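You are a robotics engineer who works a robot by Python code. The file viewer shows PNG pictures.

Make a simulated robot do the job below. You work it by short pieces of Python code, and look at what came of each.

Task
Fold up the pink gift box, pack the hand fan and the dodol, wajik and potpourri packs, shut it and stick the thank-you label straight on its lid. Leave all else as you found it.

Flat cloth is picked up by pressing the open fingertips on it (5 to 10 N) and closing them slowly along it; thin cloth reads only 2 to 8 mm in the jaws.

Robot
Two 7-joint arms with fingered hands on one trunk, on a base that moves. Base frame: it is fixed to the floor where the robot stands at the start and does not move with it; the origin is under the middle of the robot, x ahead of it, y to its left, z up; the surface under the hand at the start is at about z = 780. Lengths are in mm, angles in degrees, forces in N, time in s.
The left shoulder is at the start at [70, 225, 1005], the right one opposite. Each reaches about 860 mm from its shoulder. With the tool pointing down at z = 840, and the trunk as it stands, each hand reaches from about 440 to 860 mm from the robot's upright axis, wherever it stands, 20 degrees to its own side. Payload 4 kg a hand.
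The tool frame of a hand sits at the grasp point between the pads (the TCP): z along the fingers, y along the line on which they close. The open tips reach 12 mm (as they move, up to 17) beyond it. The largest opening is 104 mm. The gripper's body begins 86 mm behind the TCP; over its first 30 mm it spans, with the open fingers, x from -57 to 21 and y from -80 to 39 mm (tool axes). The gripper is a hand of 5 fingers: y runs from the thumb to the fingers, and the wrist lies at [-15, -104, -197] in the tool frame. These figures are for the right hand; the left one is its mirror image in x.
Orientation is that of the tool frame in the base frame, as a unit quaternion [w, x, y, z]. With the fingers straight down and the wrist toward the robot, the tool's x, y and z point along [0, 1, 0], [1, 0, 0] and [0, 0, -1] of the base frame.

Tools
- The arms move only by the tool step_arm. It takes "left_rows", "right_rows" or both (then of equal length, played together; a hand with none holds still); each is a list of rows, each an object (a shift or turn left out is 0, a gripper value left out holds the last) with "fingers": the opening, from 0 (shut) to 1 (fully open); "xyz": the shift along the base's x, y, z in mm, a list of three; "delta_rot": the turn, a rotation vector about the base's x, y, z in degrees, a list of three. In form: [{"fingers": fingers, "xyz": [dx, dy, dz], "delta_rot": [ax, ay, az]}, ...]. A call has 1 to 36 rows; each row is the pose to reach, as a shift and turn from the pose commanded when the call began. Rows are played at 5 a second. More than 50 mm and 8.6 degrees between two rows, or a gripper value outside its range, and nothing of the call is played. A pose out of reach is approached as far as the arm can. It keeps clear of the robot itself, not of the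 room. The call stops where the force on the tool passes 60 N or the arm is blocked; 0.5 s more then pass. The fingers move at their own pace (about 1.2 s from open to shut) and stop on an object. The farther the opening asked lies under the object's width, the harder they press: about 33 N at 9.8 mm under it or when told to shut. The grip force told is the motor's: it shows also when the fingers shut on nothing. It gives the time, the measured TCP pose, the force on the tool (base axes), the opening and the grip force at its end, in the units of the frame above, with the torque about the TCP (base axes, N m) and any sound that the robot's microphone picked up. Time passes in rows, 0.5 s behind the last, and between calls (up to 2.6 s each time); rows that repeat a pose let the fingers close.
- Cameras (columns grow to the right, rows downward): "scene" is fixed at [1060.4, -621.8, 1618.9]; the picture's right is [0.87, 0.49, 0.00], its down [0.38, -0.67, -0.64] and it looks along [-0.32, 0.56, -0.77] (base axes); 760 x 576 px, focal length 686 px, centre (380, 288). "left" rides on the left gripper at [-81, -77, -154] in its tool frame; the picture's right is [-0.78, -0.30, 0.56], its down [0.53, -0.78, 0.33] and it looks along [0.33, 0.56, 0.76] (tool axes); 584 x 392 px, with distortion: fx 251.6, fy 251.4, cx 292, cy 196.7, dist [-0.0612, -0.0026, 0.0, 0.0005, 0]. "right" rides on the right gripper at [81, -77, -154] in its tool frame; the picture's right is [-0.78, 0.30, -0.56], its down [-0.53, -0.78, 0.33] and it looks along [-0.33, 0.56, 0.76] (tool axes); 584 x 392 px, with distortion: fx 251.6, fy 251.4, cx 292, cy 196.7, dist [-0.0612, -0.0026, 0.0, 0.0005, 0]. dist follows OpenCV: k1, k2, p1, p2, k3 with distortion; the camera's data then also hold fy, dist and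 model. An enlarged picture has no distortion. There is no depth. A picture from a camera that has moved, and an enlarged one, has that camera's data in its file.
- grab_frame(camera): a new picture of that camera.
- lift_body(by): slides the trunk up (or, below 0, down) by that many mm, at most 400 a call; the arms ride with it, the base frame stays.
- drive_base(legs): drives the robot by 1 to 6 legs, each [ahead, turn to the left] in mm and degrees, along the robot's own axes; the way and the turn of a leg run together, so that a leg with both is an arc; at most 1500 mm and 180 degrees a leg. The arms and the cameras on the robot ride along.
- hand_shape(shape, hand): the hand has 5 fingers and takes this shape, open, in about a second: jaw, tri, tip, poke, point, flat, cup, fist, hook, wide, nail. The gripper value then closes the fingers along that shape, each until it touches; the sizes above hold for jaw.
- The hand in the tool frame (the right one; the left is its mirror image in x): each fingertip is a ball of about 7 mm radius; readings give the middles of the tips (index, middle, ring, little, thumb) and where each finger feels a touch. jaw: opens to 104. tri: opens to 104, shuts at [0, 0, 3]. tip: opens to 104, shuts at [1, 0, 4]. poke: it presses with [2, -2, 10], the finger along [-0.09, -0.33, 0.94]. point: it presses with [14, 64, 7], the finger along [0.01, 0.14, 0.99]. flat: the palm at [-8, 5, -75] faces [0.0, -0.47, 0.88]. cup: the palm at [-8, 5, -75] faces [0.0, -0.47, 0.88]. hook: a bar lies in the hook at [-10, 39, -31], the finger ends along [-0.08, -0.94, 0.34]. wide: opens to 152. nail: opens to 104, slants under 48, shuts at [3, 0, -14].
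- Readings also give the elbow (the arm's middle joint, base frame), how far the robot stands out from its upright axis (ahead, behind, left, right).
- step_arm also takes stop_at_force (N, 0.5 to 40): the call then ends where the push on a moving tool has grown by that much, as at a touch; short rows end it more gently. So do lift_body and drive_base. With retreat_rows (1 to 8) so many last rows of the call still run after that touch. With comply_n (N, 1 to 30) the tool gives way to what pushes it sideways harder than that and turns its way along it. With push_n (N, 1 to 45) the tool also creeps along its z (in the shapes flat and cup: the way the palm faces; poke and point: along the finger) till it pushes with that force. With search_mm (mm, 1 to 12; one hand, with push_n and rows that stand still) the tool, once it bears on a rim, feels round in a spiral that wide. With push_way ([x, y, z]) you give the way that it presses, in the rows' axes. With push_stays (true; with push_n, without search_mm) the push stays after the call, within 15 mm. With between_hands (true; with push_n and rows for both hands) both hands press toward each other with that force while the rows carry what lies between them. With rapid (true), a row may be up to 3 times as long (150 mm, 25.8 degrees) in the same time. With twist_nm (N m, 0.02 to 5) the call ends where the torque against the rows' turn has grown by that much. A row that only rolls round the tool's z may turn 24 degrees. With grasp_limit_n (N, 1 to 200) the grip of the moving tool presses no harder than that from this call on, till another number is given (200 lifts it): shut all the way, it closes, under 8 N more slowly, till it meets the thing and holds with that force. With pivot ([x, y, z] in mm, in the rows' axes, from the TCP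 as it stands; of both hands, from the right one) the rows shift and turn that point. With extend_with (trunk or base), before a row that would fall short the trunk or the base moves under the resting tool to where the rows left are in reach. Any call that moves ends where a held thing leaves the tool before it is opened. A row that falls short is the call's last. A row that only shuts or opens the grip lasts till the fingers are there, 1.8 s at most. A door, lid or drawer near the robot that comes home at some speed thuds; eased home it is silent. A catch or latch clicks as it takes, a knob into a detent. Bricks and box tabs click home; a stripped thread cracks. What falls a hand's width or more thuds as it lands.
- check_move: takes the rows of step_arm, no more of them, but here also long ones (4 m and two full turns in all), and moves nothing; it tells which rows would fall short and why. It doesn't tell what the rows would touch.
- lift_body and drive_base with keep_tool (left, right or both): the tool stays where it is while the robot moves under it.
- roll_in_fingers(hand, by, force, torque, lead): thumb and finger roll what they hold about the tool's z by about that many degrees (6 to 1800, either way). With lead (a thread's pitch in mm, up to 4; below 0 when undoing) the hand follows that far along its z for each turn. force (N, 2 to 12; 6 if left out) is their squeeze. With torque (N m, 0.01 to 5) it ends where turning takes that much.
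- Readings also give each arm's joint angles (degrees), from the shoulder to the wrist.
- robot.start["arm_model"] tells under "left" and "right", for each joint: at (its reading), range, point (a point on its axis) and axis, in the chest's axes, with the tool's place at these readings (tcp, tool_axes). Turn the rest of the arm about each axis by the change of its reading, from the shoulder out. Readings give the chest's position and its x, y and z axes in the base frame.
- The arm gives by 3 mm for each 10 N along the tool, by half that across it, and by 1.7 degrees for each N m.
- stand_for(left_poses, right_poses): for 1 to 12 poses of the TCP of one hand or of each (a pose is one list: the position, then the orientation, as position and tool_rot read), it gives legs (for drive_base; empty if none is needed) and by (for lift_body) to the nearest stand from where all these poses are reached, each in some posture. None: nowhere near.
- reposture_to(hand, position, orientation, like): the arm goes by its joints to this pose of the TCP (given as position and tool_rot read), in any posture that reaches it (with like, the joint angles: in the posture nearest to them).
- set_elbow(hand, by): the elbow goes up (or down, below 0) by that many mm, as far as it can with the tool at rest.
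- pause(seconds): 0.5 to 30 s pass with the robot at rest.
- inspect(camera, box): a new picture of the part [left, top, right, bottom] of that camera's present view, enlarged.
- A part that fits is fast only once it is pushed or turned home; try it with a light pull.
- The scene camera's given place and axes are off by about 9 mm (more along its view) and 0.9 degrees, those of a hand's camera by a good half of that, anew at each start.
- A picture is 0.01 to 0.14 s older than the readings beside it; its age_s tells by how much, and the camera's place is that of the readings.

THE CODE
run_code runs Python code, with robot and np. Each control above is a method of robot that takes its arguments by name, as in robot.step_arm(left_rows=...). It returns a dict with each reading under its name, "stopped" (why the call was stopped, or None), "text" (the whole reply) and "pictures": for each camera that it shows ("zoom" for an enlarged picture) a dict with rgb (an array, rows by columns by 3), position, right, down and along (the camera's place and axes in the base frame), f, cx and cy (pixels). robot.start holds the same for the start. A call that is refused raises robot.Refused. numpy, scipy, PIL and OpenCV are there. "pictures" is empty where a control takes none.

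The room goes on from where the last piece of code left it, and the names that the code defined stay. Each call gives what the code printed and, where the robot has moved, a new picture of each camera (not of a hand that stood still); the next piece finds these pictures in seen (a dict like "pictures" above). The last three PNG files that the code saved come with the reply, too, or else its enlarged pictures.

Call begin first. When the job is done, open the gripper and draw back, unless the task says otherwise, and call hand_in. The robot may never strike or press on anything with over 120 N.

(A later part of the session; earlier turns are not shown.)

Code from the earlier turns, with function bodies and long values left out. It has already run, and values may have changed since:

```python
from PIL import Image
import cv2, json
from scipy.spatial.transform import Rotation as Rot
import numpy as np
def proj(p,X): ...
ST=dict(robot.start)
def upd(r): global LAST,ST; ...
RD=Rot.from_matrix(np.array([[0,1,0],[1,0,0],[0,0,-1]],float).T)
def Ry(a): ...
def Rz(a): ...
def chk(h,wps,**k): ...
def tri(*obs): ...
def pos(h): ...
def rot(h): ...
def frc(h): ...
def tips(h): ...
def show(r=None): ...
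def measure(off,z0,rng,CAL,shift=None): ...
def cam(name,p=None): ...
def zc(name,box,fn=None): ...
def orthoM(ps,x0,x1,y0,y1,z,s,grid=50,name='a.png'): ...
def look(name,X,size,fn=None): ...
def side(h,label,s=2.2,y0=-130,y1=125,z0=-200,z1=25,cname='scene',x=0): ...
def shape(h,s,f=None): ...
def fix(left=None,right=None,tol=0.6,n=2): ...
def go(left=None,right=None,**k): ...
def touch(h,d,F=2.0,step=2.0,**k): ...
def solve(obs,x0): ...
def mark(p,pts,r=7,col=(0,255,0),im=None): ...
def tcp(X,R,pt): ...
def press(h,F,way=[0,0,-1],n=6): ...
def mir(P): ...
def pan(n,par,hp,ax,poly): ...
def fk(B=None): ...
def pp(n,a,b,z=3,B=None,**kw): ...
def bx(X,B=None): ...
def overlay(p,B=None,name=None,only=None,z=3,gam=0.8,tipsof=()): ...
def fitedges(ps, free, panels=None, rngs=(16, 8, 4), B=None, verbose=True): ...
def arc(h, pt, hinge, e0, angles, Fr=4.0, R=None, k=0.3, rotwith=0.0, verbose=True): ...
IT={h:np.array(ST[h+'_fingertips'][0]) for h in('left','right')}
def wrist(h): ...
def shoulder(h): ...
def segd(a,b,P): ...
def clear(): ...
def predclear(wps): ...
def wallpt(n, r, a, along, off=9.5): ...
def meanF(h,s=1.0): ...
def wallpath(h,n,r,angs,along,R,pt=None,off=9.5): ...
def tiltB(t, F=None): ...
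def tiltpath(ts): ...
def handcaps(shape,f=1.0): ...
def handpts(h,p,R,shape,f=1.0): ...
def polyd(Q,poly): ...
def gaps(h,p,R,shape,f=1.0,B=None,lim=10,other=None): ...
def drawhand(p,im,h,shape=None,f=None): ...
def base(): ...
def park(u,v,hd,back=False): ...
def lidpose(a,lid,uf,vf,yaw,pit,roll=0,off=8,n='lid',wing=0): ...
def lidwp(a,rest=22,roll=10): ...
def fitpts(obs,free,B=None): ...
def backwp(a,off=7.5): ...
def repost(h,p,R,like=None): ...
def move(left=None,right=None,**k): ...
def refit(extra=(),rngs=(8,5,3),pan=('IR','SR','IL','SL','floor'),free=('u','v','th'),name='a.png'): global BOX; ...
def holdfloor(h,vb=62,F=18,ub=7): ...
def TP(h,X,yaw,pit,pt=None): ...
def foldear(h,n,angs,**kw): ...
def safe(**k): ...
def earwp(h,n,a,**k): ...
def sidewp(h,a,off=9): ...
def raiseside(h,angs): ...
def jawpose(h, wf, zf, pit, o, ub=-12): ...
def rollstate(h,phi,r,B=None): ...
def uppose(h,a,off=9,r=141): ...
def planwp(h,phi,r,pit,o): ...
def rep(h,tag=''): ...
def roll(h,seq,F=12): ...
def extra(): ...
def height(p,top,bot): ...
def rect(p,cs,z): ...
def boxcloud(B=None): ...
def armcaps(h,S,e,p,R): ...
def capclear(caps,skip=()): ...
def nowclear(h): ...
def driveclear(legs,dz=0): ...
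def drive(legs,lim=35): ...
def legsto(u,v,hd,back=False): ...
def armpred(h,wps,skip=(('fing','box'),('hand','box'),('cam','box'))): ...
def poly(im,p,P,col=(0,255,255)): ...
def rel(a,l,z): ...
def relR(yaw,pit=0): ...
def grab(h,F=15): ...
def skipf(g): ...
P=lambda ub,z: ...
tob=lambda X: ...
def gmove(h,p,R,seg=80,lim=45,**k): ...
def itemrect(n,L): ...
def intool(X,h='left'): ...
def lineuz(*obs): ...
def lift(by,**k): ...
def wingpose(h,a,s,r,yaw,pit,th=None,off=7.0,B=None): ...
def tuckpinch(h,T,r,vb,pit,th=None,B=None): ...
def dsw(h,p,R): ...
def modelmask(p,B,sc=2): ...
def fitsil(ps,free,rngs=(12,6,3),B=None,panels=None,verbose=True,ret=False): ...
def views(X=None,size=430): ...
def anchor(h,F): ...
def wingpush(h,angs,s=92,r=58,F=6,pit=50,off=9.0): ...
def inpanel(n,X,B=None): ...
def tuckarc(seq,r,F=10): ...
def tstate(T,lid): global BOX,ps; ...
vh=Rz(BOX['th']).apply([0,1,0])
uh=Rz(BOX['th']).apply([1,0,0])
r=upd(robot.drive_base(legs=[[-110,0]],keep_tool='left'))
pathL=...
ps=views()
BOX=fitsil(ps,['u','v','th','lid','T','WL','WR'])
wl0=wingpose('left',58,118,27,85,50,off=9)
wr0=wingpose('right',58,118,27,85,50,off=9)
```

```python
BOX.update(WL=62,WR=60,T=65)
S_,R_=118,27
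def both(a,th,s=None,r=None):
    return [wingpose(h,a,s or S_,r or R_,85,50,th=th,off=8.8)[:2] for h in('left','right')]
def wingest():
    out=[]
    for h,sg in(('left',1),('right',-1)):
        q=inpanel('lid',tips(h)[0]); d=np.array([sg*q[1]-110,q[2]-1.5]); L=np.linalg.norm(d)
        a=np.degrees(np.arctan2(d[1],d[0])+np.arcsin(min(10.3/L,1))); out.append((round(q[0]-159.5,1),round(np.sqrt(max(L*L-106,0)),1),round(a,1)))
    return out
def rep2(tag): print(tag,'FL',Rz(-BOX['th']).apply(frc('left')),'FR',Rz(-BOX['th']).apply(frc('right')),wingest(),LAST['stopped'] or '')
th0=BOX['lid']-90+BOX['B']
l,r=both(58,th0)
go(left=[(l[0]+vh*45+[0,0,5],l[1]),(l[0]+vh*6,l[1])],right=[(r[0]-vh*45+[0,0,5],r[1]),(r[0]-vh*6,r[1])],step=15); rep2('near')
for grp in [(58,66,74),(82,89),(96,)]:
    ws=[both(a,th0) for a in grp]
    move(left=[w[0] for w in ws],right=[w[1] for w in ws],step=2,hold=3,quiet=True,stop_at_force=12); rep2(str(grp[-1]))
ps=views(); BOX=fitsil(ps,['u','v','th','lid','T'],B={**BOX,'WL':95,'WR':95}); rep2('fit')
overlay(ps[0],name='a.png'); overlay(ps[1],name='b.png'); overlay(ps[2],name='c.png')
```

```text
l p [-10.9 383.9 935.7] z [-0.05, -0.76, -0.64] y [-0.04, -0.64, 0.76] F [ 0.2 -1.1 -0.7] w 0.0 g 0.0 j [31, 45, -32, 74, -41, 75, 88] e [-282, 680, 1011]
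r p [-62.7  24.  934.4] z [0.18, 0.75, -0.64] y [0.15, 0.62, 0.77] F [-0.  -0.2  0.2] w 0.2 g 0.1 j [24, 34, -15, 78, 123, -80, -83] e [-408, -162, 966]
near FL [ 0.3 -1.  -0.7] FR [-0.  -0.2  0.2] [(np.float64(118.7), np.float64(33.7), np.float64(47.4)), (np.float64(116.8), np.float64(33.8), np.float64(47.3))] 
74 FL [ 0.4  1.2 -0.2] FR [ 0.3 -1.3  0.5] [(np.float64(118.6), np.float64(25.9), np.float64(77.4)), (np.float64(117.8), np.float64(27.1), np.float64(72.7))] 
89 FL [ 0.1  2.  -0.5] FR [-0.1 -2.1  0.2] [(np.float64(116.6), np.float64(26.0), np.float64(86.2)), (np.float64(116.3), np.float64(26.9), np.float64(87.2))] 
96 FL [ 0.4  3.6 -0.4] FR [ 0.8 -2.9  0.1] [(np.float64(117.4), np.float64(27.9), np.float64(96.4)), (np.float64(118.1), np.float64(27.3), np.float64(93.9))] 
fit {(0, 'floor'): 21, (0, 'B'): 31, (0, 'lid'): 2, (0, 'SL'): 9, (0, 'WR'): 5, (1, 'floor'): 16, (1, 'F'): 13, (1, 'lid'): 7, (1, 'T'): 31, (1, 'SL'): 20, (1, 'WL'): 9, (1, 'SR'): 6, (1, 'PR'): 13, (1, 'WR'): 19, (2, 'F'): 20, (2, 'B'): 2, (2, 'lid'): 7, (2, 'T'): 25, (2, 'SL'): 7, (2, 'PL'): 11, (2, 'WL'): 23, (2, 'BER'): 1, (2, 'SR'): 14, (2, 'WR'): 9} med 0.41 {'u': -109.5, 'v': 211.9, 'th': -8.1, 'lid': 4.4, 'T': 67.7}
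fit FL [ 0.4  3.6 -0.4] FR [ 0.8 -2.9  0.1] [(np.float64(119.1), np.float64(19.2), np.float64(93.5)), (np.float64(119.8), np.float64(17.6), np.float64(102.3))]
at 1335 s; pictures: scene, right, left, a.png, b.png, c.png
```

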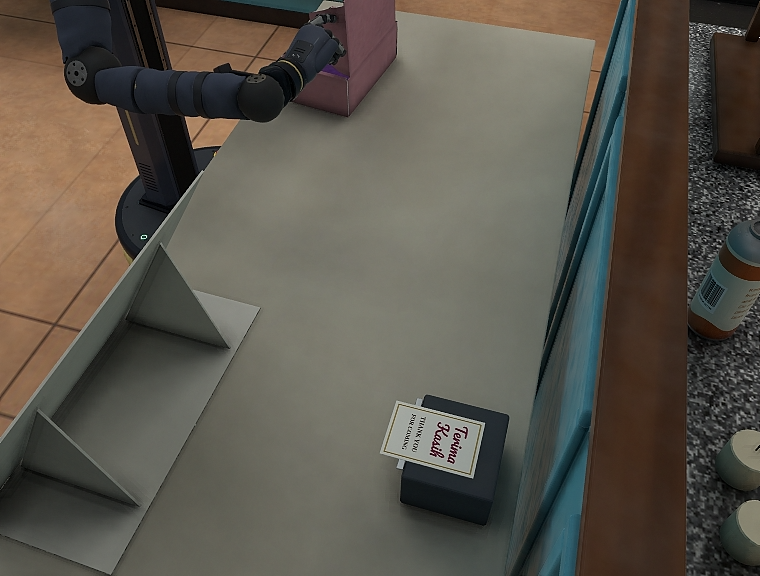

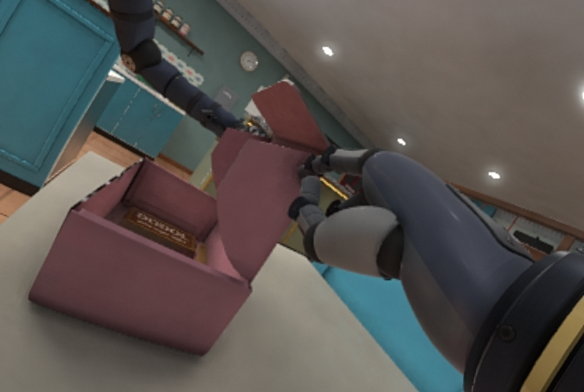

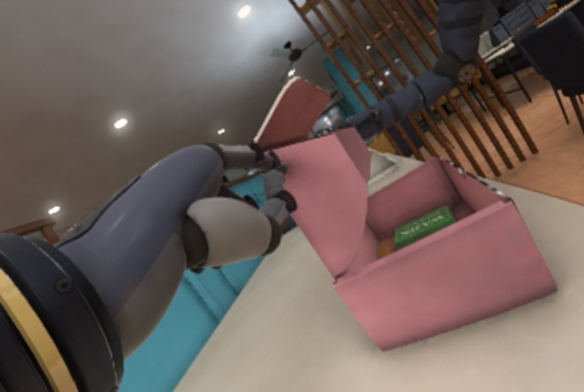

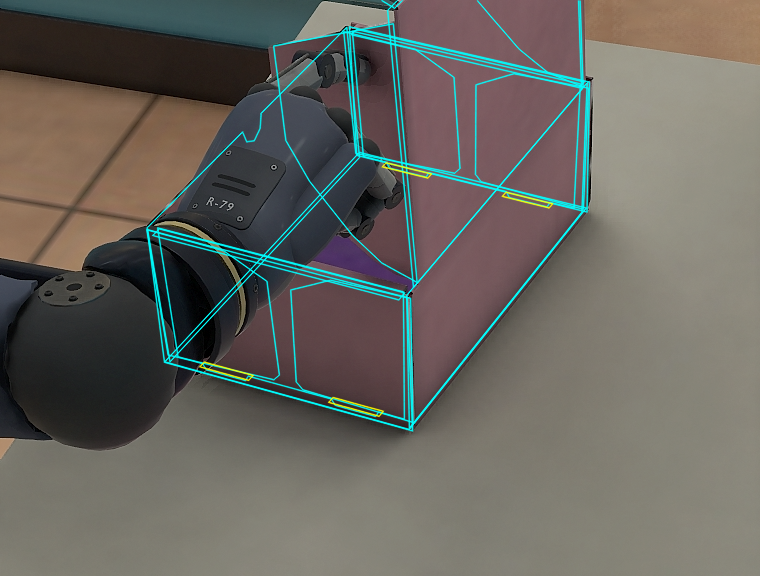

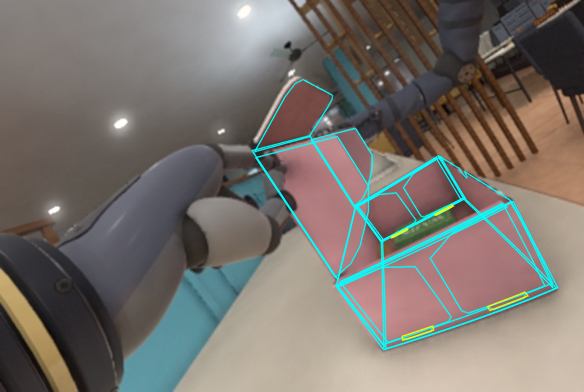

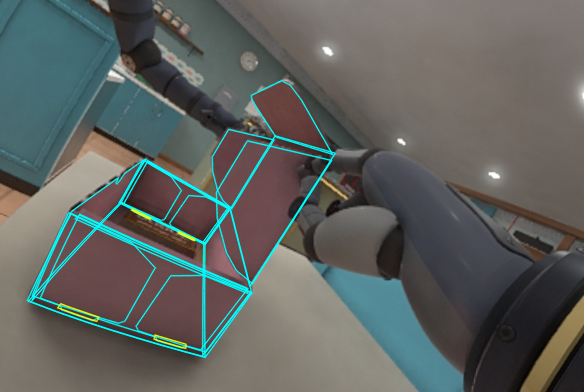

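```python
def wingview(nameL='a.png',nameR='b.png',angs=(70,80,90,100)):
    out=[]
    for h,n,sg,fn in(('left','WL',1,nameL),('right','WR',-1,nameR)):
        p=look(h,pp(n,240,sg*160,0,**{n:90}),230); im=np.clip(255*(p['rgb']/255.)**0.8,0,255).astype(np.uint8).copy()
        for a,c in zip(angs,[(255,255,0),(0,255,0),(0,255,255),(0,0,255)]):
            for q in[(275.5,182.8),(225,182.8),(205,171),(180,148)]:
                uv=proj(p,pp(n,q[0],sg*q[1],0,**{n:a})); cv2.circle(im,(int(round(uv[0])),int(round(uv[1]))),1,c,-1)
        Image.fromarray(im).resize((876,587)).save(fn); out.append(p)
    return out
wv=wingview(); print(LAST['left_touch'],LAST['right_touch'],LAST['left_fingertips'][0],LAST['right_fingertips'][0])
```

```text
[[-16.6, 68.0, 4.4], None, None, None, None] [[15.4, 68.4, 5.8], None, None, None, None] [-13.8, 62.7, -0.3] [13.8, 63.6, 0.3]
at 1335 s; pictures: a.png, b.png
```

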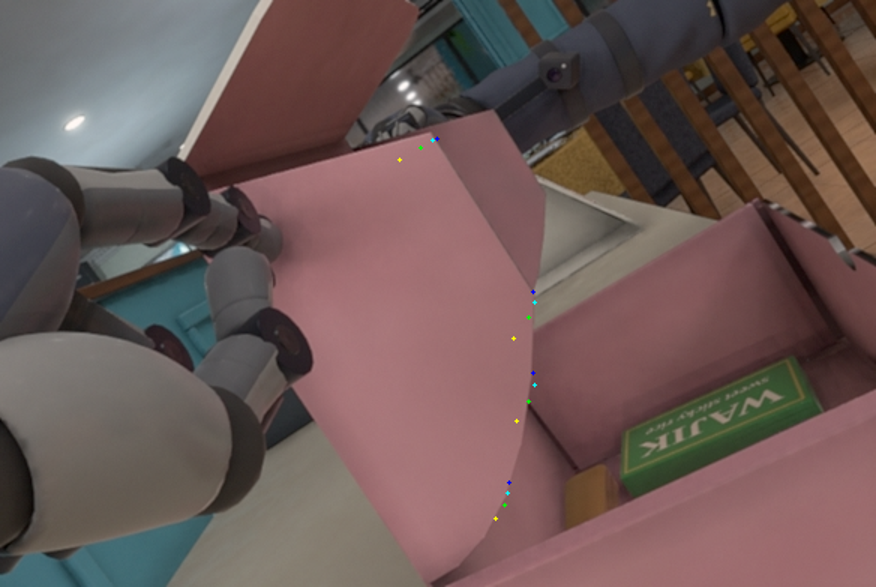

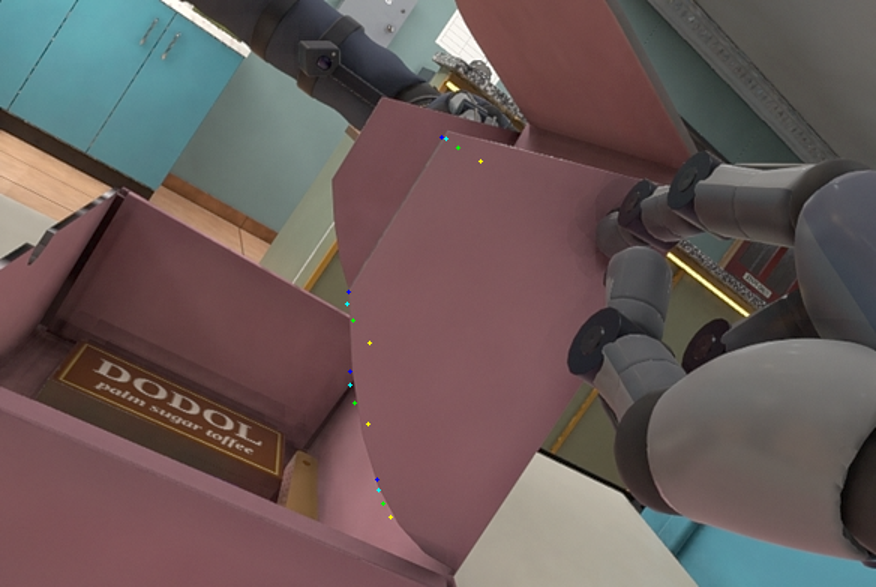

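```python
def wangle(X,sg):
    q=inpanel('lid',X); return q,round(float(np.degrees(np.arctan2(q[2]-1.5,sg*q[1]-110))),1)
a,e=tri((wv[0],430/1.5,132/1.5),(wv[1],383/1.5,97/1.5)); print('WL',wangle(a,1),e)
a,e=tri((wv[1],449/1.5,131/1.5),(wv[0],496/1.5,111/1.5)); print('WR',wangle(a,-1),e)
upd(robot.pause(seconds=2)); rep2('mean')
```

```text
WL (array([277.3, 108.7,  74.3]), 91.0) [0.4, 0.4]
WR (array([ 276.5, -111.8,   74.4]), 88.6) [1.2, 1.2]
mean FL [ 0.4  2.6 -0.3] FR [ 0.4 -2.1  1.2] [(np.float64(119.1), np.float64(19.3), np.float64(93.5)), (np.float64(118.9), np.float64(18.1), np.float64(99.1))]
at 1337 s; pictures: scene
```

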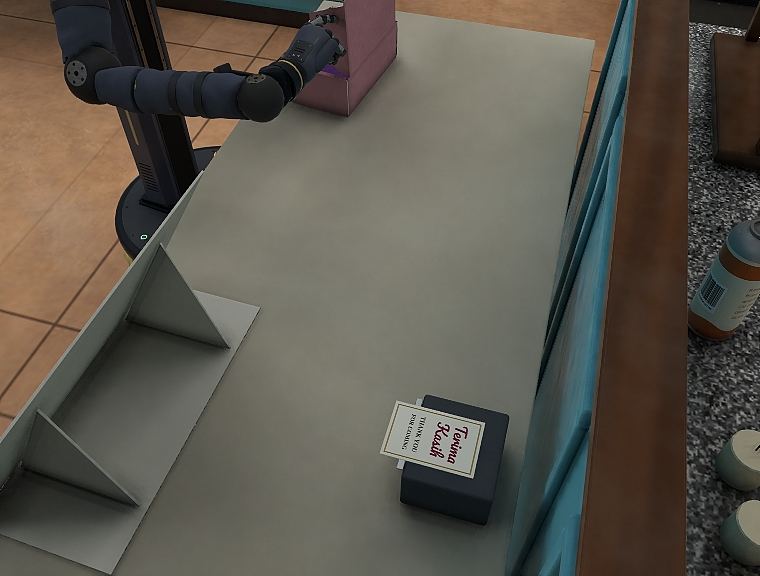

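```python
BOX['lid']=3.3; th0=BOX['lid']-90+BOX['B']
ws=[both(a,th0,r=21) for a in (80,65,50)]
move(left=[w[0] for w in ws]+[(ws[-1][0][0]+vh*4,ws[-1][0][1])],right=[w[1] for w in ws]+[(ws[-1][1][0]-vh*4,ws[-1][1][1])],step=3,hold=2,quiet=True)
ps=views(); BOX=fitsil(ps,['u','v','th','lid','T'],B={**BOX,'WL':64,'WR':62,'lid':1}); rep2('free')
th0=BOX['lid']-90+BOX['B']; S_,R_=120,17
l,r=both(55,th0); go(left=(l[0]+vh*3,l[1]),right=(r[0]-vh*3,r[1]),step=5); rep2('near')
for grp in [(58,66,74),(82,89),(96,102)]:
    ws=[both(a,th0) for a in grp]
    move(left=[w[0] for w in ws],right=[w[1] for w in ws],step=1.5,hold=4,quiet=True,stop_at_force=14); rep2(str(grp[-1]))
ps=views(); BOX=fitsil(ps,['u','v','th','lid','T'],B={**BOX,'WL':92,'WR':92}); rep2('fit')
wv=wingview()
```

```text
fit {(0, 'floor'): 21, (0, 'F'): 2, (0, 'B'): 28, (0, 'lid'): 2, (0, 'SL'): 10, (0, 'PL'): 1, (0, 'WL'): 2, (0, 'WR'): 2, (1, 'floor'): 16, (1, 'F'): 10, (1, 'B'): 4, (1, 'lid'): 10, (1, 'T'): 27, (1, 'BEL'): 1, (1, 'SL'): 31, (1, 'WL'): 10, (1, 'SR'): 7, (1, 'PR'): 13, (1, 'WR'): 12, (2, 'F'): 20, (2, 'B'): 6, (2, 'lid'): 10, (2, 'T'): 10, (2, 'SL'): 14, (2, 'PL'): 14, (2, 'WL'): 21, (2, 'BER'): 2, (2, 'SR'): 15, (2, 'WR'): 11} med 0.51 {'u': -109.8, 'v': 212.2, 'th': -8.2, 'lid': 3.3, 'T': 66.2}
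free FL [ 0.6 -0.7 -0.5] FR [-0.1  0.5  0. ] [(np.float64(116.0), np.float64(24.1), np.float64(44.4)), (np.float64(115.5), np.float64(23.9), np.float64(36.5))] 
l p [ -9.9 373.6 936.8] z [-0.04, -0.76, -0.64] y [-0.04, -0.64, 0.76] F [ 0.2 -0.6  0.4] w 0.0 g 0.1 j [32, 44, -33, 75, -41, 74, 88] e [-279, 676, 1009]
r p [-59.   29.6 935.1] z [0.18, 0.74, -0.65] y [0.15, 0.63, 0.76] F [ 0.5 -0.7  0.1] w 96.0 g 0.0 j [25, 33, -15, 78, 122, -79, -83] e [-406, -160, 964]
near FL [ 0.3 -0.5  0.4] FR [ 0.6 -0.7  0.1] [(np.float64(119.3), np.float64(22.8), np.float64(45.6)), (np.float64(118.0), np.float64(21.2), np.float64(45.3))] 
74 FL [ 0.1  1.4 -0.2] FR [ 1.1 -1.4 -0.4] [(np.float64(121.2), np.float64(13.8), np.float64(79.7)), (np.float64(117.3), np.float64(18.6), np.float64(71.8))] 
89 FL [-0.7  1.1  0.9] FR [ 0.3 -2.  -0.4] [(np.float64(119.8), np.float64(20.1), np.float64(87.4)), (np.float64(118.5), np.float64(17.4), np.float64(82.1))] 
102 FL [0.4 4.  0.6] FR [ 0.1 -5.3 -0.6] [(np.float64(118.4), np.float64(18.0), np.float64(95.6)), (np.float64(119.4), np.float64(18.8), np.float64(94.8))] 
fit {(0, 'floor'): 22, (0, 'B'): 31, (0, 'lid'): 2, (0, 'SL'): 9, (0, 'WL'): 1, (0, 'WR'): 6, (1, 'floor'): 16, (1, 'F'): 10, (1, 'B'): 2, (1, 'lid'): 7, (1, 'T'): 27, (1, 'SL'): 30, (1, 'WL'): 8, (1, 'SR'): 10, (1, 'PR'): 11, (1, 'WR'): 16, (2, 'F'): 20, (2, 'B'): 6, (2, 'lid'): 4, (2, 'T'): 20, (2, 'SL'): 6, (2, 'PL'): 6, (2, 'WL'): 8, (2, 'SR'): 15, (2, 'WR'): 7} med 0.51 {'u': -113.6, 'v': 212.6, 'th': -8.5, 'lid': 5.3, 'T': 67.4}
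fit FL [0.4 4.  0.6] FR [ 0.1 -5.3 -0.6] [(np.float64(118.8), np.float64(10.5), np.float64(96.7)), (np.float64(119.7), np.float64(8.9), np.float64(102.1))]
at 1349 s; pictures: scene, left, a.png, b.png
```

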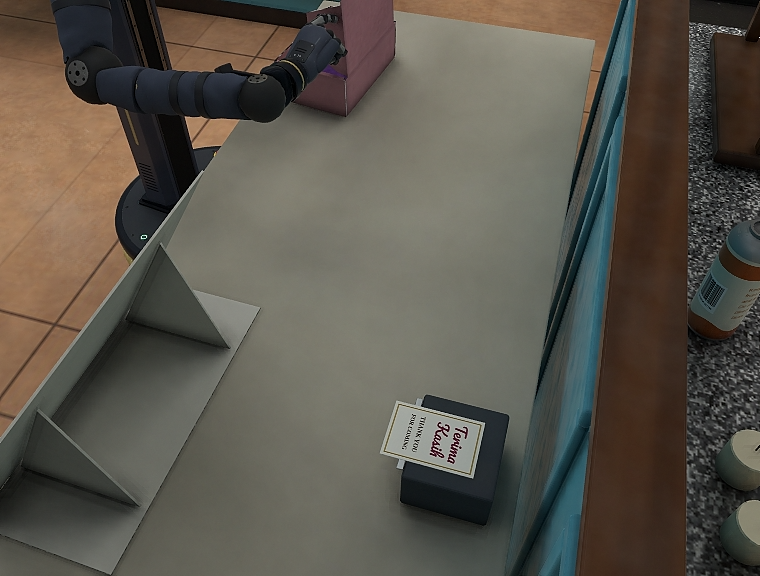

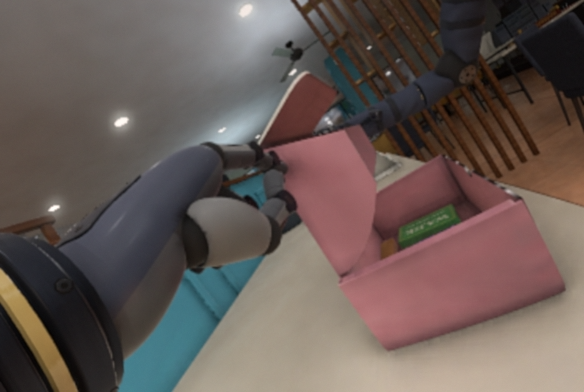

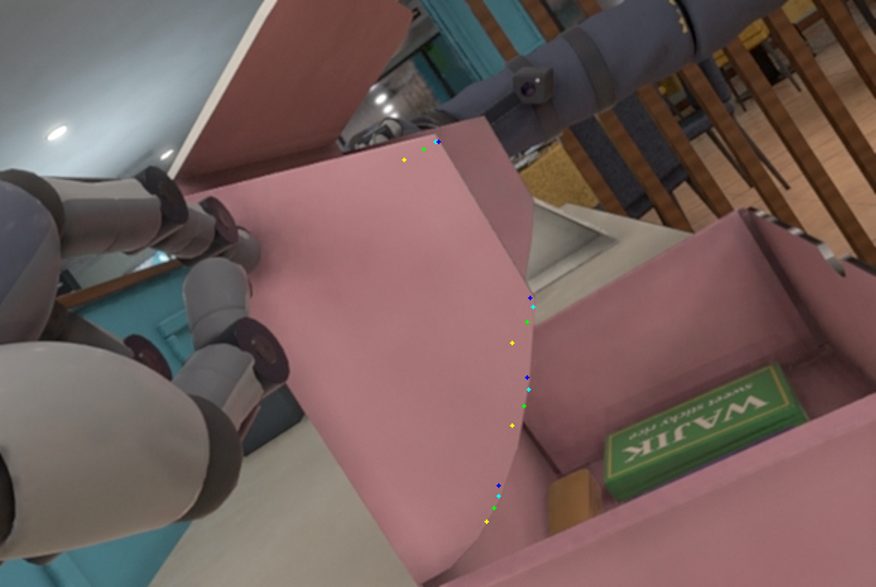

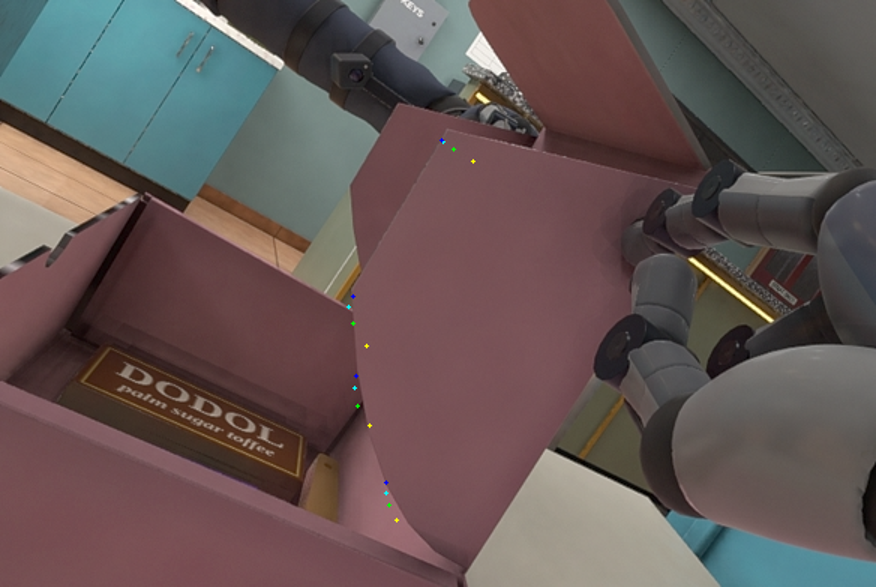

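```python
a,e=tri((wv[0],435/1.5,135/1.5),(wv[1],398/1.5,103/1.5)); print('WL',wangle(a,1),e)
a,e=tri((wv[1],448/1.5,129/1.5),(wv[0],485/1.5,117/1.5)); print('WR',wangle(a,-1),e)
upd(robot.pause(seconds=2)); rep2('mean'); print(LAST['right_fingertips'],LAST['right_shape'])
```

```text
WL (array([277.3, 118.6,  76.2]), 83.4) [0.6, 0.6]
WR (array([ 277.4, -106.1,   74. ]), 93.1) [1.6, 1.6]
mean FL [ 0.2  4.7 -0.1] FR [-0.1 -5.6 -1.6] [(np.float64(118.7), np.float64(10.2), np.float64(95.9)), (np.float64(119.5), np.float64(9.1), np.float64(100.3))] 
[[14.2, 61.9, -0.4], [-10.1, -7.4, -56.4], [-24.7, -9.3, -63.0], [-37.1, -10.5, -66.8], [16.8, 31.5, -26.5]] point
at 1351 s; pictures: scene, left
```

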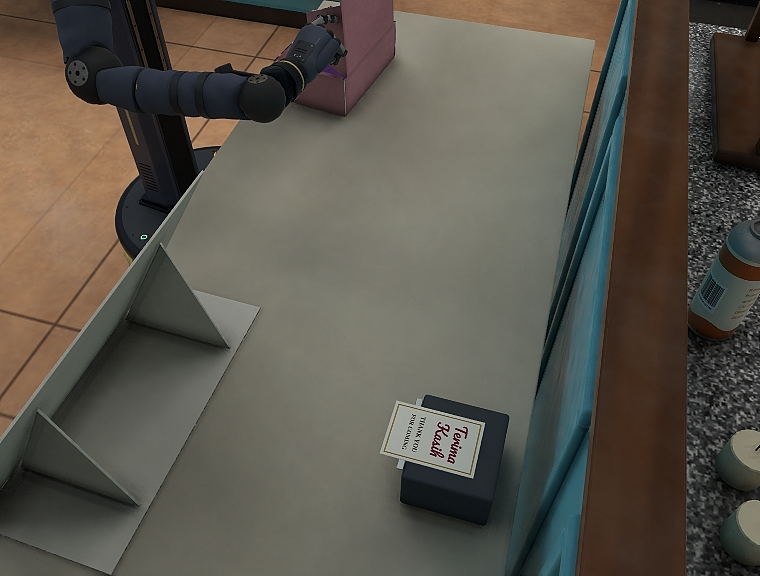

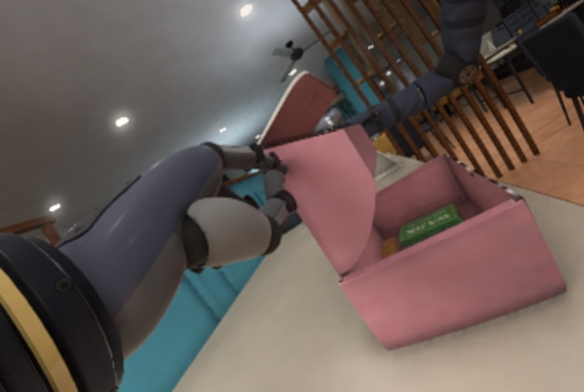

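```python
move(left=(pos('left')-vh*1.3,None),right=(pos('right')+vh*1.3,None),hold=4,quiet=True); rep2('sq')
def swing(d,step=2.5,F=6,rad=0.0):
    # carry both fingertips round the lid hinge by d degrees (hands keep their orientation)
    H=pp('lid',159.5,0,1.5); ax=-Rz(BOX['th']).apply([0,1,0]); W={}
    for h in('left','right'):
        tip=pos(h)+rot(h).apply(IT[h]); ws=[]; n=int(np.ceil(abs(d)/3))
        for i in range(1,n+1):
            q=Rot.from_rotvec(ax*np.radians(d*i/n)).apply(tip-H); pr=q-ax*(q@ax); q=q+pr/np.linalg.norm(pr)*rad*i/n
            ws.append((pos(h)+H+q-tip,None))
        W[h]=ws
    move(left=W['left'],right=W['right'],step=step,hold=2,quiet=True,stop_at_force=F)
def lstate(dl,free=('u','v','th','lid','T'),rngs=(12,6,3)):
    global BOX,ps
    ps=views(); BOX=fitsil(ps,list(free),B={**BOX,'lid':BOX['lid']+dl},verbose=False,rngs=rngs); print({k:round(BOX[k],1) for k in free}); rep2('')
swing(11,rad=-0.5); lstate(11)
wv=wingview()
```

```text
sq FL [0.1 7.  0.4] FR [-0.6 -7.4 -1.7] [(np.float64(119.5), np.float64(9.0), np.float64(97.7)), (np.float64(119.4), np.float64(4.7), np.float64(117.3))] 
{'u': -120.7, 'v': 214.4, 'th': -8.3, 'lid': 12.1, 'T': 65.9}
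 FL [0.8 5.4 1.9] FR [-0.6 -6.1  1.3] [(np.float64(119.5), np.float64(10.3), np.float64(102.6)), (np.float64(120.3), np.float64(9.5), np.float64(102.0))]
at 1356 s; pictures: scene, right, left, a.png, b.png
```

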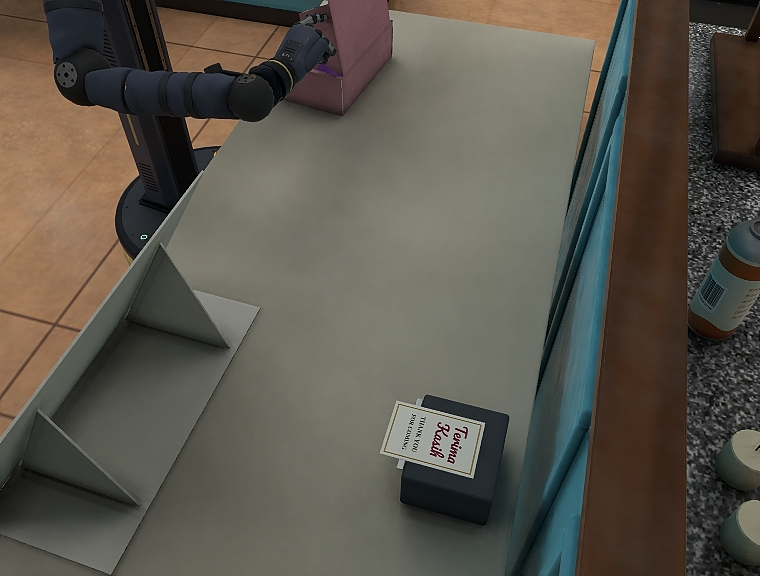

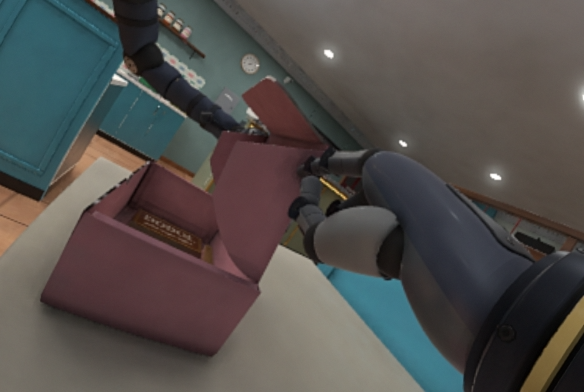

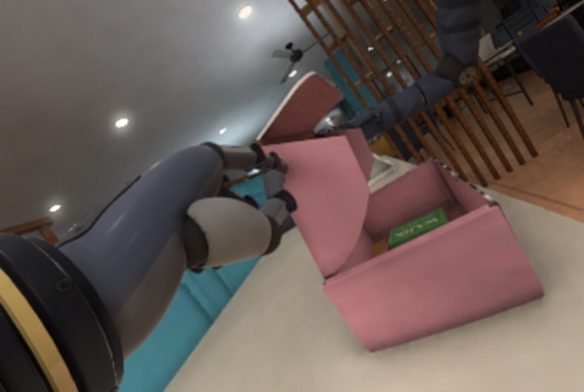

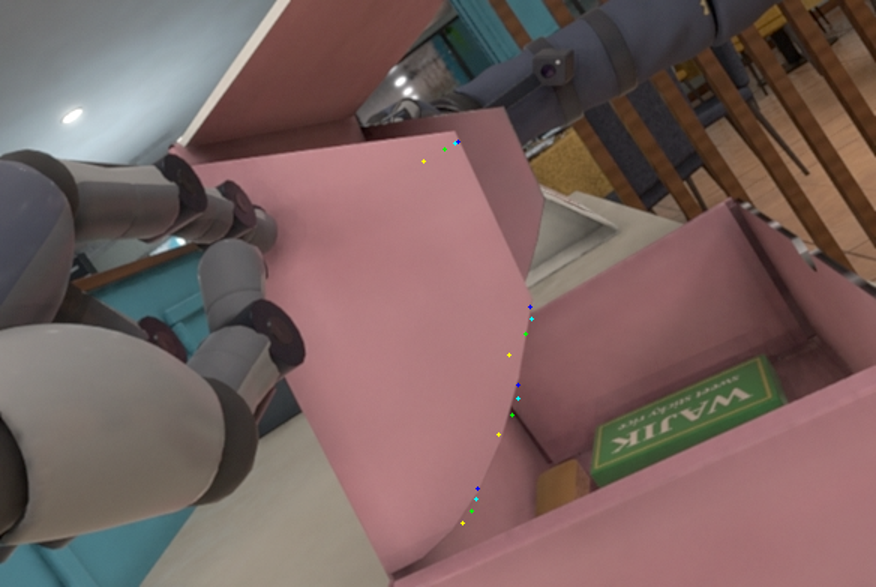

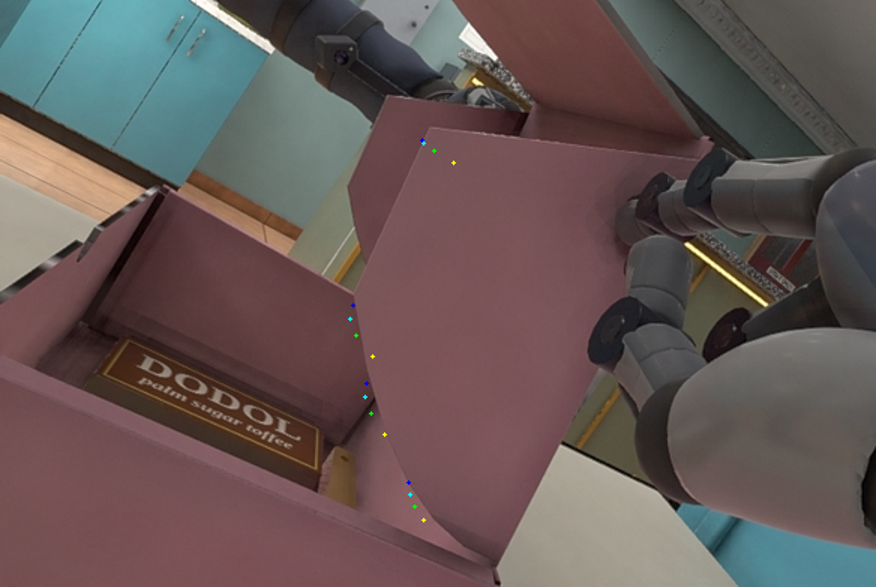

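```python
swing(10,rad=-1.2); lstate(10)
wv=wingview()
```

```text
{'u': -126.3, 'v': 214.1, 'th': -8.7, 'lid': 13.5, 'T': 62.8}
 FL [1.1 2.1 1.4] FR [ 1.  -3.1  0.3] [(np.float64(112.1), np.float64(24.5), np.float64(97.3)), (np.float64(112.1), np.float64(20.6), np.float64(107.1))]
at 1359 s; pictures: scene, right, left, a.png, b.png
```

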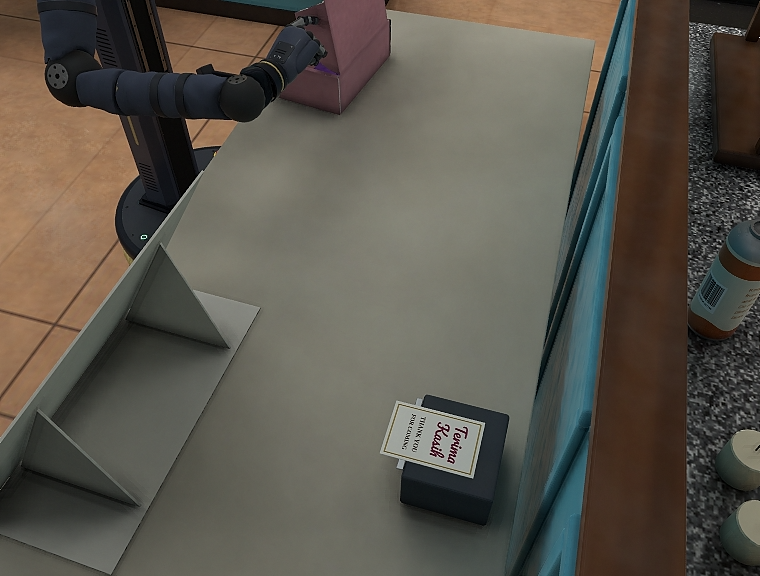

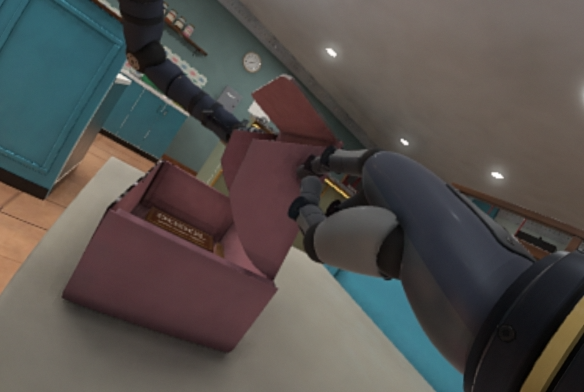

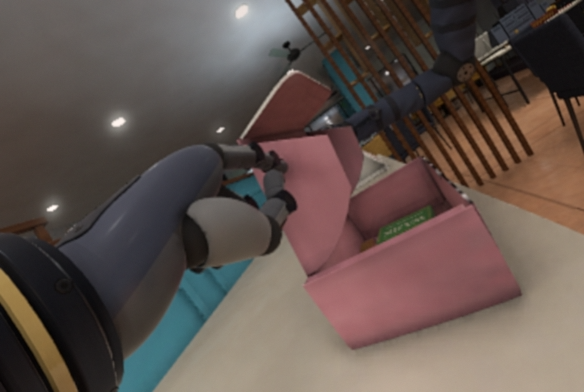

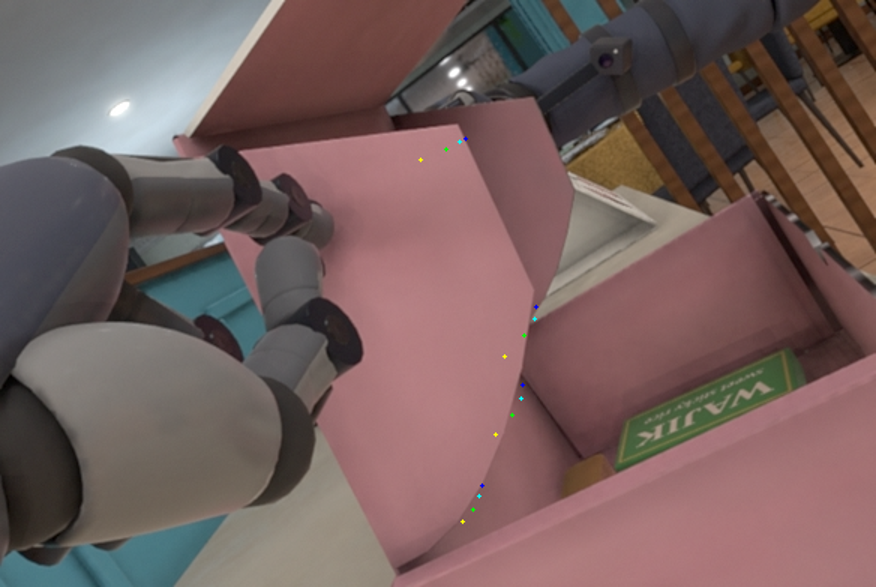

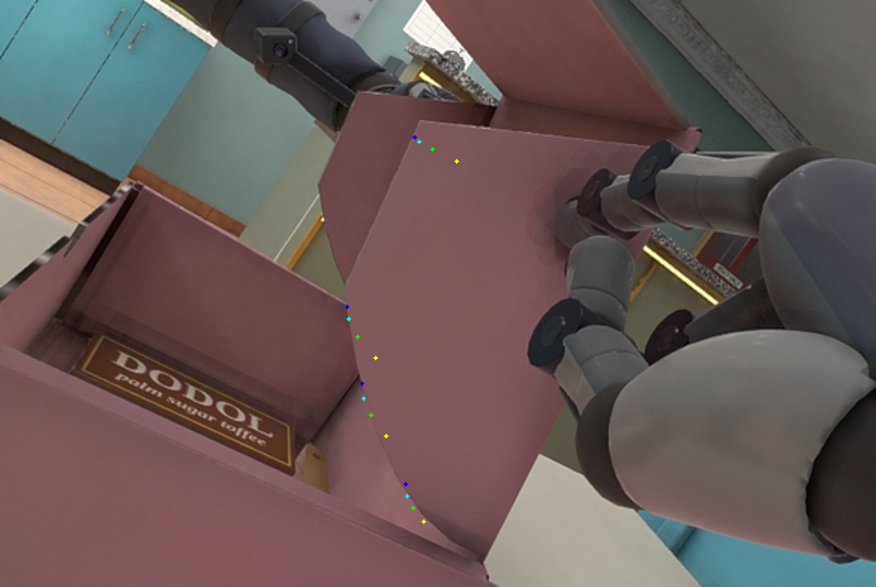

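```python
swing(-8,rad=0); 
move(left=(pos('left')+vh*22+uh*4,None),right=(pos('right')-vh*22+uh*4,None),step=2.5,hold=2,quiet=True)
go(right=(pos('right')-vh*70+[0,0,25],None),step=20)
BOX.update(WL=66,WR=64); lstate(-8)
def cornergrip(th,a=96,T=68,rho=17,vb=90,s=112,r=30,lift_=0.0,offw=7.5,B=None):
    B={**(B or BOX),'WR':a,'T':T}; B['lid']=th+90-B['B']
    Fp=pp('T',308.5+rho,-vb,-7.2-lift_,B); Tp=pp('WR',159.5+s,-(110+r),-offw,B)
    y=Fp-Tp; L=np.linalg.norm(y); y/=L; inw=Rz(B['th']).apply([0,1,0]); z=inw-y*(inw@y); z/=np.linalg.norm(z)
    R=Rot.from_matrix(np.c_[np.cross(y,z),y,z]); return (Fp+Tp)/2-z*3.5,R,(L-16)/104,B
for th in (3,25,52):
    c=cornergrip(th); print(th,c[0],round(c[2]*104,1),c[1].apply([0,0,1]),gaps('right',c[0],c[1],'tri',c[2],B=c[3],lim=9),dsw('right',c[0],c[1]))
ww=[cornergrip(t)[:2] for t in (3,25,52)]; chk('right',ww); print(armpred('right',ww))
```

```text
l p [-41.3 382.4 925.3] z [-0.04, -0.76, -0.65] y [-0.04, -0.64, 0.76] F [ 0.3 -0.4 -0.7] w 96.1 g 0.1 j [25, 47, -30, 81, -40, 72, 86] e [-307, 696, 1008]
r p [-104.   -38.4  951.9] z [0.17, 0.75, -0.64] y [0.15, 0.62, 0.77] F [ 0.4  0.  -0.4] w 96.1 g 0.1 j [20, 41, -8, 80, 128, -86, -84] e [-440, -196, 977]
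{'u': -127.6, 'v': 217.4, 'th': -9.8, 'lid': 3.5, 'T': 67.1}
 FL [ 0.4 -0.3 -0.7] FR [ 0.4  0.1 -0.4] [(np.float64(110.2), np.float64(34.9), np.float64(60.8)), (np.float64(137.0), np.float64(98.4), np.float64(16.7))] 
3 [ -96.5  104.4 1002.5] 44.4 [ 0.   0.9 -0.4] {'idx3-T': -1, 'mid3-T': 0, 'th3-WR': 0, 'mid3-lid': 2} 472.83405764319804
25 [-145.4  112.8  981.8] 44.4 [ 0.2  0.9 -0.4] {'idx3-T': -1, 'mid3-T': 0, 'th3-WR': 0, 'mid3-lid': 2} 442.04896344209374
52 [-189.4  120.4  933.7] 44.4 [ 0.4  0.9 -0.4] {'idx3-T': -1, 'mid3-T': 0, 'th3-WR': 0, 'mid3-lid': 2} 431.89970934676217
every row is in reach
right fingertips at the last pose, as now bent (base frame): [[234.0, 364.0, 974.0], [280.0, 286.0, 954.0], [293.0, 280.0, 963.0], [303.0, 277.0, 970.0], [243.0, 327.0, 958.0]]
({'card': (133, 'fa'), 'box': (132, 'fa'), 'disp': (434, 'fa')}, array([-497., -211.,  986.]), 432)
at 1366 s; pictures: scene, right, left, 1534_zoom.png
```

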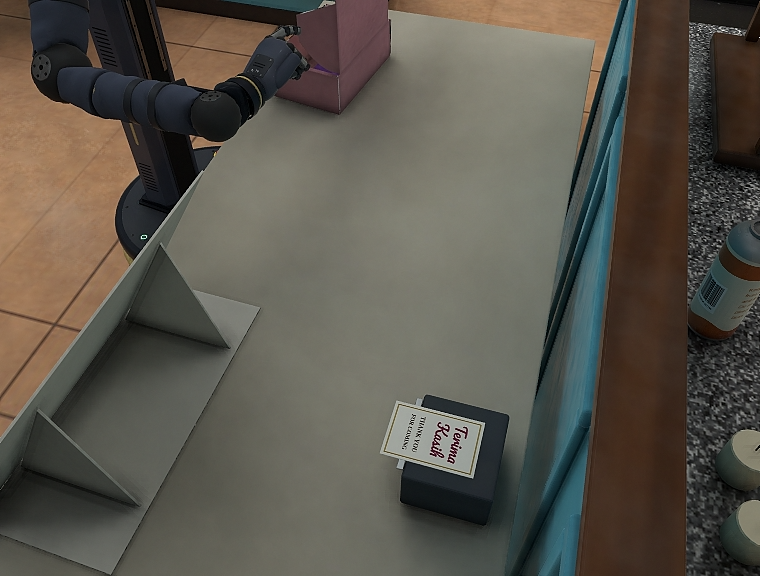

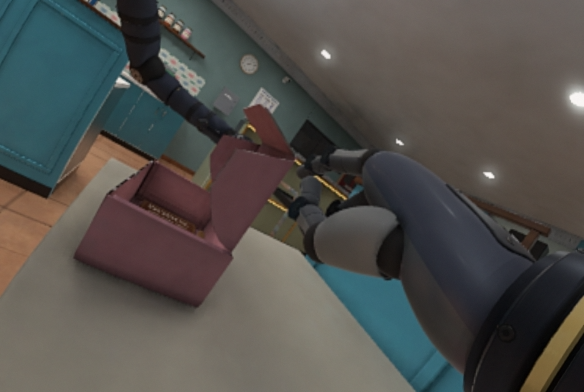

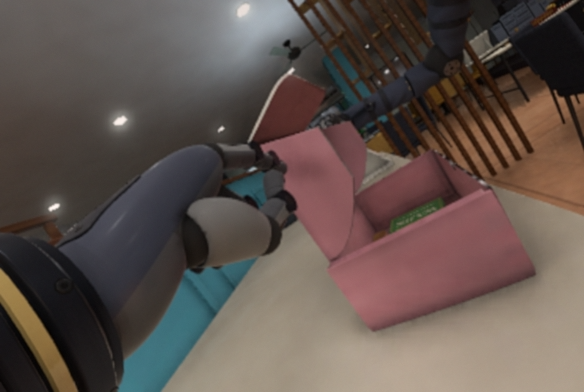

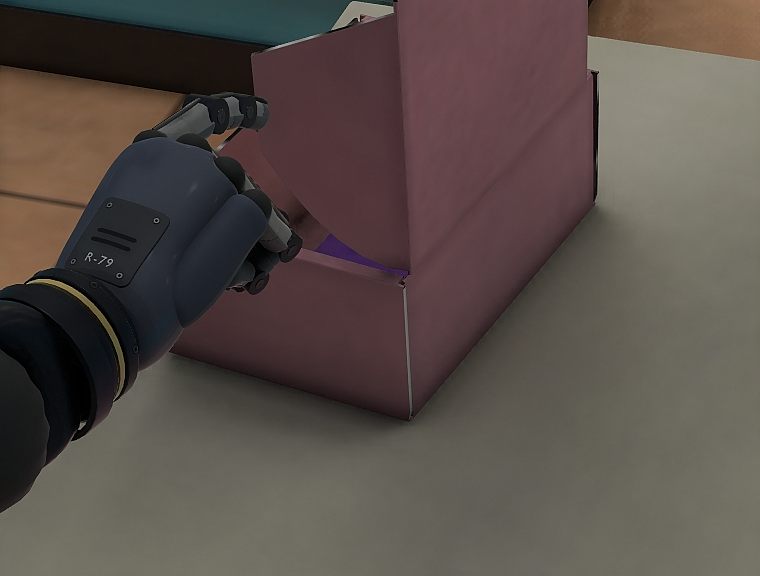

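```python
vh=Rz(BOX['th']).apply([0,1,0]); uh=Rz(BOX['th']).apply([1,0,0])
th0=BOX['lid']-90+BOX['B']
c=cornergrip(th0,T=66); up=np.array([0,0,7.])
shape('right','tri',c[2])
LW=lambda a,th: wingpose('left',a,100,40,85,50,th=th,off=7.5)[:2]
l=LW(58,th0)
for dv in (70,40,22): print(dv,gaps('right',c[0]+up-vh*dv,c[1],'tri',c[2],B={**c[3],'WR':64},lim=8))
go(right=[(c[0]+up-vh*90,c[1]),(c[0]+up-vh*24,c[1])],left=[(l[0]+vh*8,l[1]),l],step=12)
print(LAST['right_fingertips'],ST['right_grip_width'])
def rep3(tag):
    tr=tips('right'); q=inpanel('lid',tr[4]); ql=inpanel('lid',tips('left')[0])
    def ang(q,sg):
        d=np.array([sg*q[1]-110,q[2]-1.5]); L=np.linalg.norm(d); return [round(float(x),1) for x in(q[0]-159.5,np.sqrt(max(L*L-81,0)),np.degrees(np.arctan2(d[1],d[0])+np.arcsin(min(9/L,1))))]
    print(tag,'FL',Rz(-BOX['th']).apply(frc('left')),'FR',Rz(-BOX['th']).apply(frc('right')),'L',ang(ql,1),'R',ang(q,-1),'tuck',inpanel('T',tr[0]),inpanel('T',tr[1]),[i for i,t in enumerate(LAST['right_touch']) if t] if LAST.get('right_touch') else [],LAST['stopped'] or '')
rep3('near')
move(right=[(c[0]+up-vh*12,c[1]),(c[0]+up,c[1])],left=[LW(76,th0),LW(96,th0)],step=2.5,hold=3,quiet=True,stop_at_force=8); rep3('in')
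def lstate(dl,free=('u','v','th','lid','T'),rngs=(12,6,3)):
    global BOX,ps
    ps=views(); BOX=fitsil(ps,list(free),B={**BOX,'lid':BOX['lid']+dl},verbose=False,rngs=rngs); print({k:round(BOX[k],1) for k in free}); rep3('')
BOX.update(WL=95,WR=95); lstate(2); wv=wingview()
```

```text
70 {}
40 {}
22 {'th3-WR': 3, 'idx3-T': 7}
l p [-41.4 386.1 915.5] z [-0.06, -0.76, -0.64] y [-0.05, -0.64, 0.77] F [-0.4  0.2  0.4] w 96.1 g 0.0 j [26, 46, -31, 78, -40, 75, 85] e [-304, 689, 1006]
r p [ -99.5   80.  1010.5] z [0.02, 0.92, -0.4] y [0.34, 0.37, 0.86] F [-0.7 -0.8 -0.2] w 44.0 g 0.0 j [18, 32, -13, 91, 133, -71, -63] e [-435, -153, 947]
[[9.5, 29.5, 4.5], [-9.0, 28.8, 3.0], [-25.3, -6.6, -54.6], [-37.1, -7.7, -61.5], [0.1, -30.3, 3.1]] 44.0
near FL [-0.4  0.1  0.4] FR [-0.6 -0.9 -0.2] L [100.6, 39.7, 55.5] R [119.7, 42.8, 57.6] tuck [ 338.3 -114.1  -12.4] [ 319.8 -115.7  -13.4] [] 
in FL [0.3 1.1 0. ] FR [-0.5 -1.5 -0.3] L [100.2, 40.3, 94.5] R [118.3, 32.4, 93.3] tuck [338.8 -90.3 -11.1] [320.3 -92.  -12.1] [4] 
{'u': -126.8, 'v': 216.5, 'th': -9.0, 'lid': 3.9, 'T': 66.2}
 FL [0.3 1.1 0. ] FR [-0.5 -1.5 -0.3] L [100.4, 39.1, 94.2] R [118.6, 34.1, 93.3] tuck [340.  -90.3 -10.5] [321.5 -92.2 -11.6] [4]
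at 1376 s; pictures: scene, right, left, a.png, b.png
```

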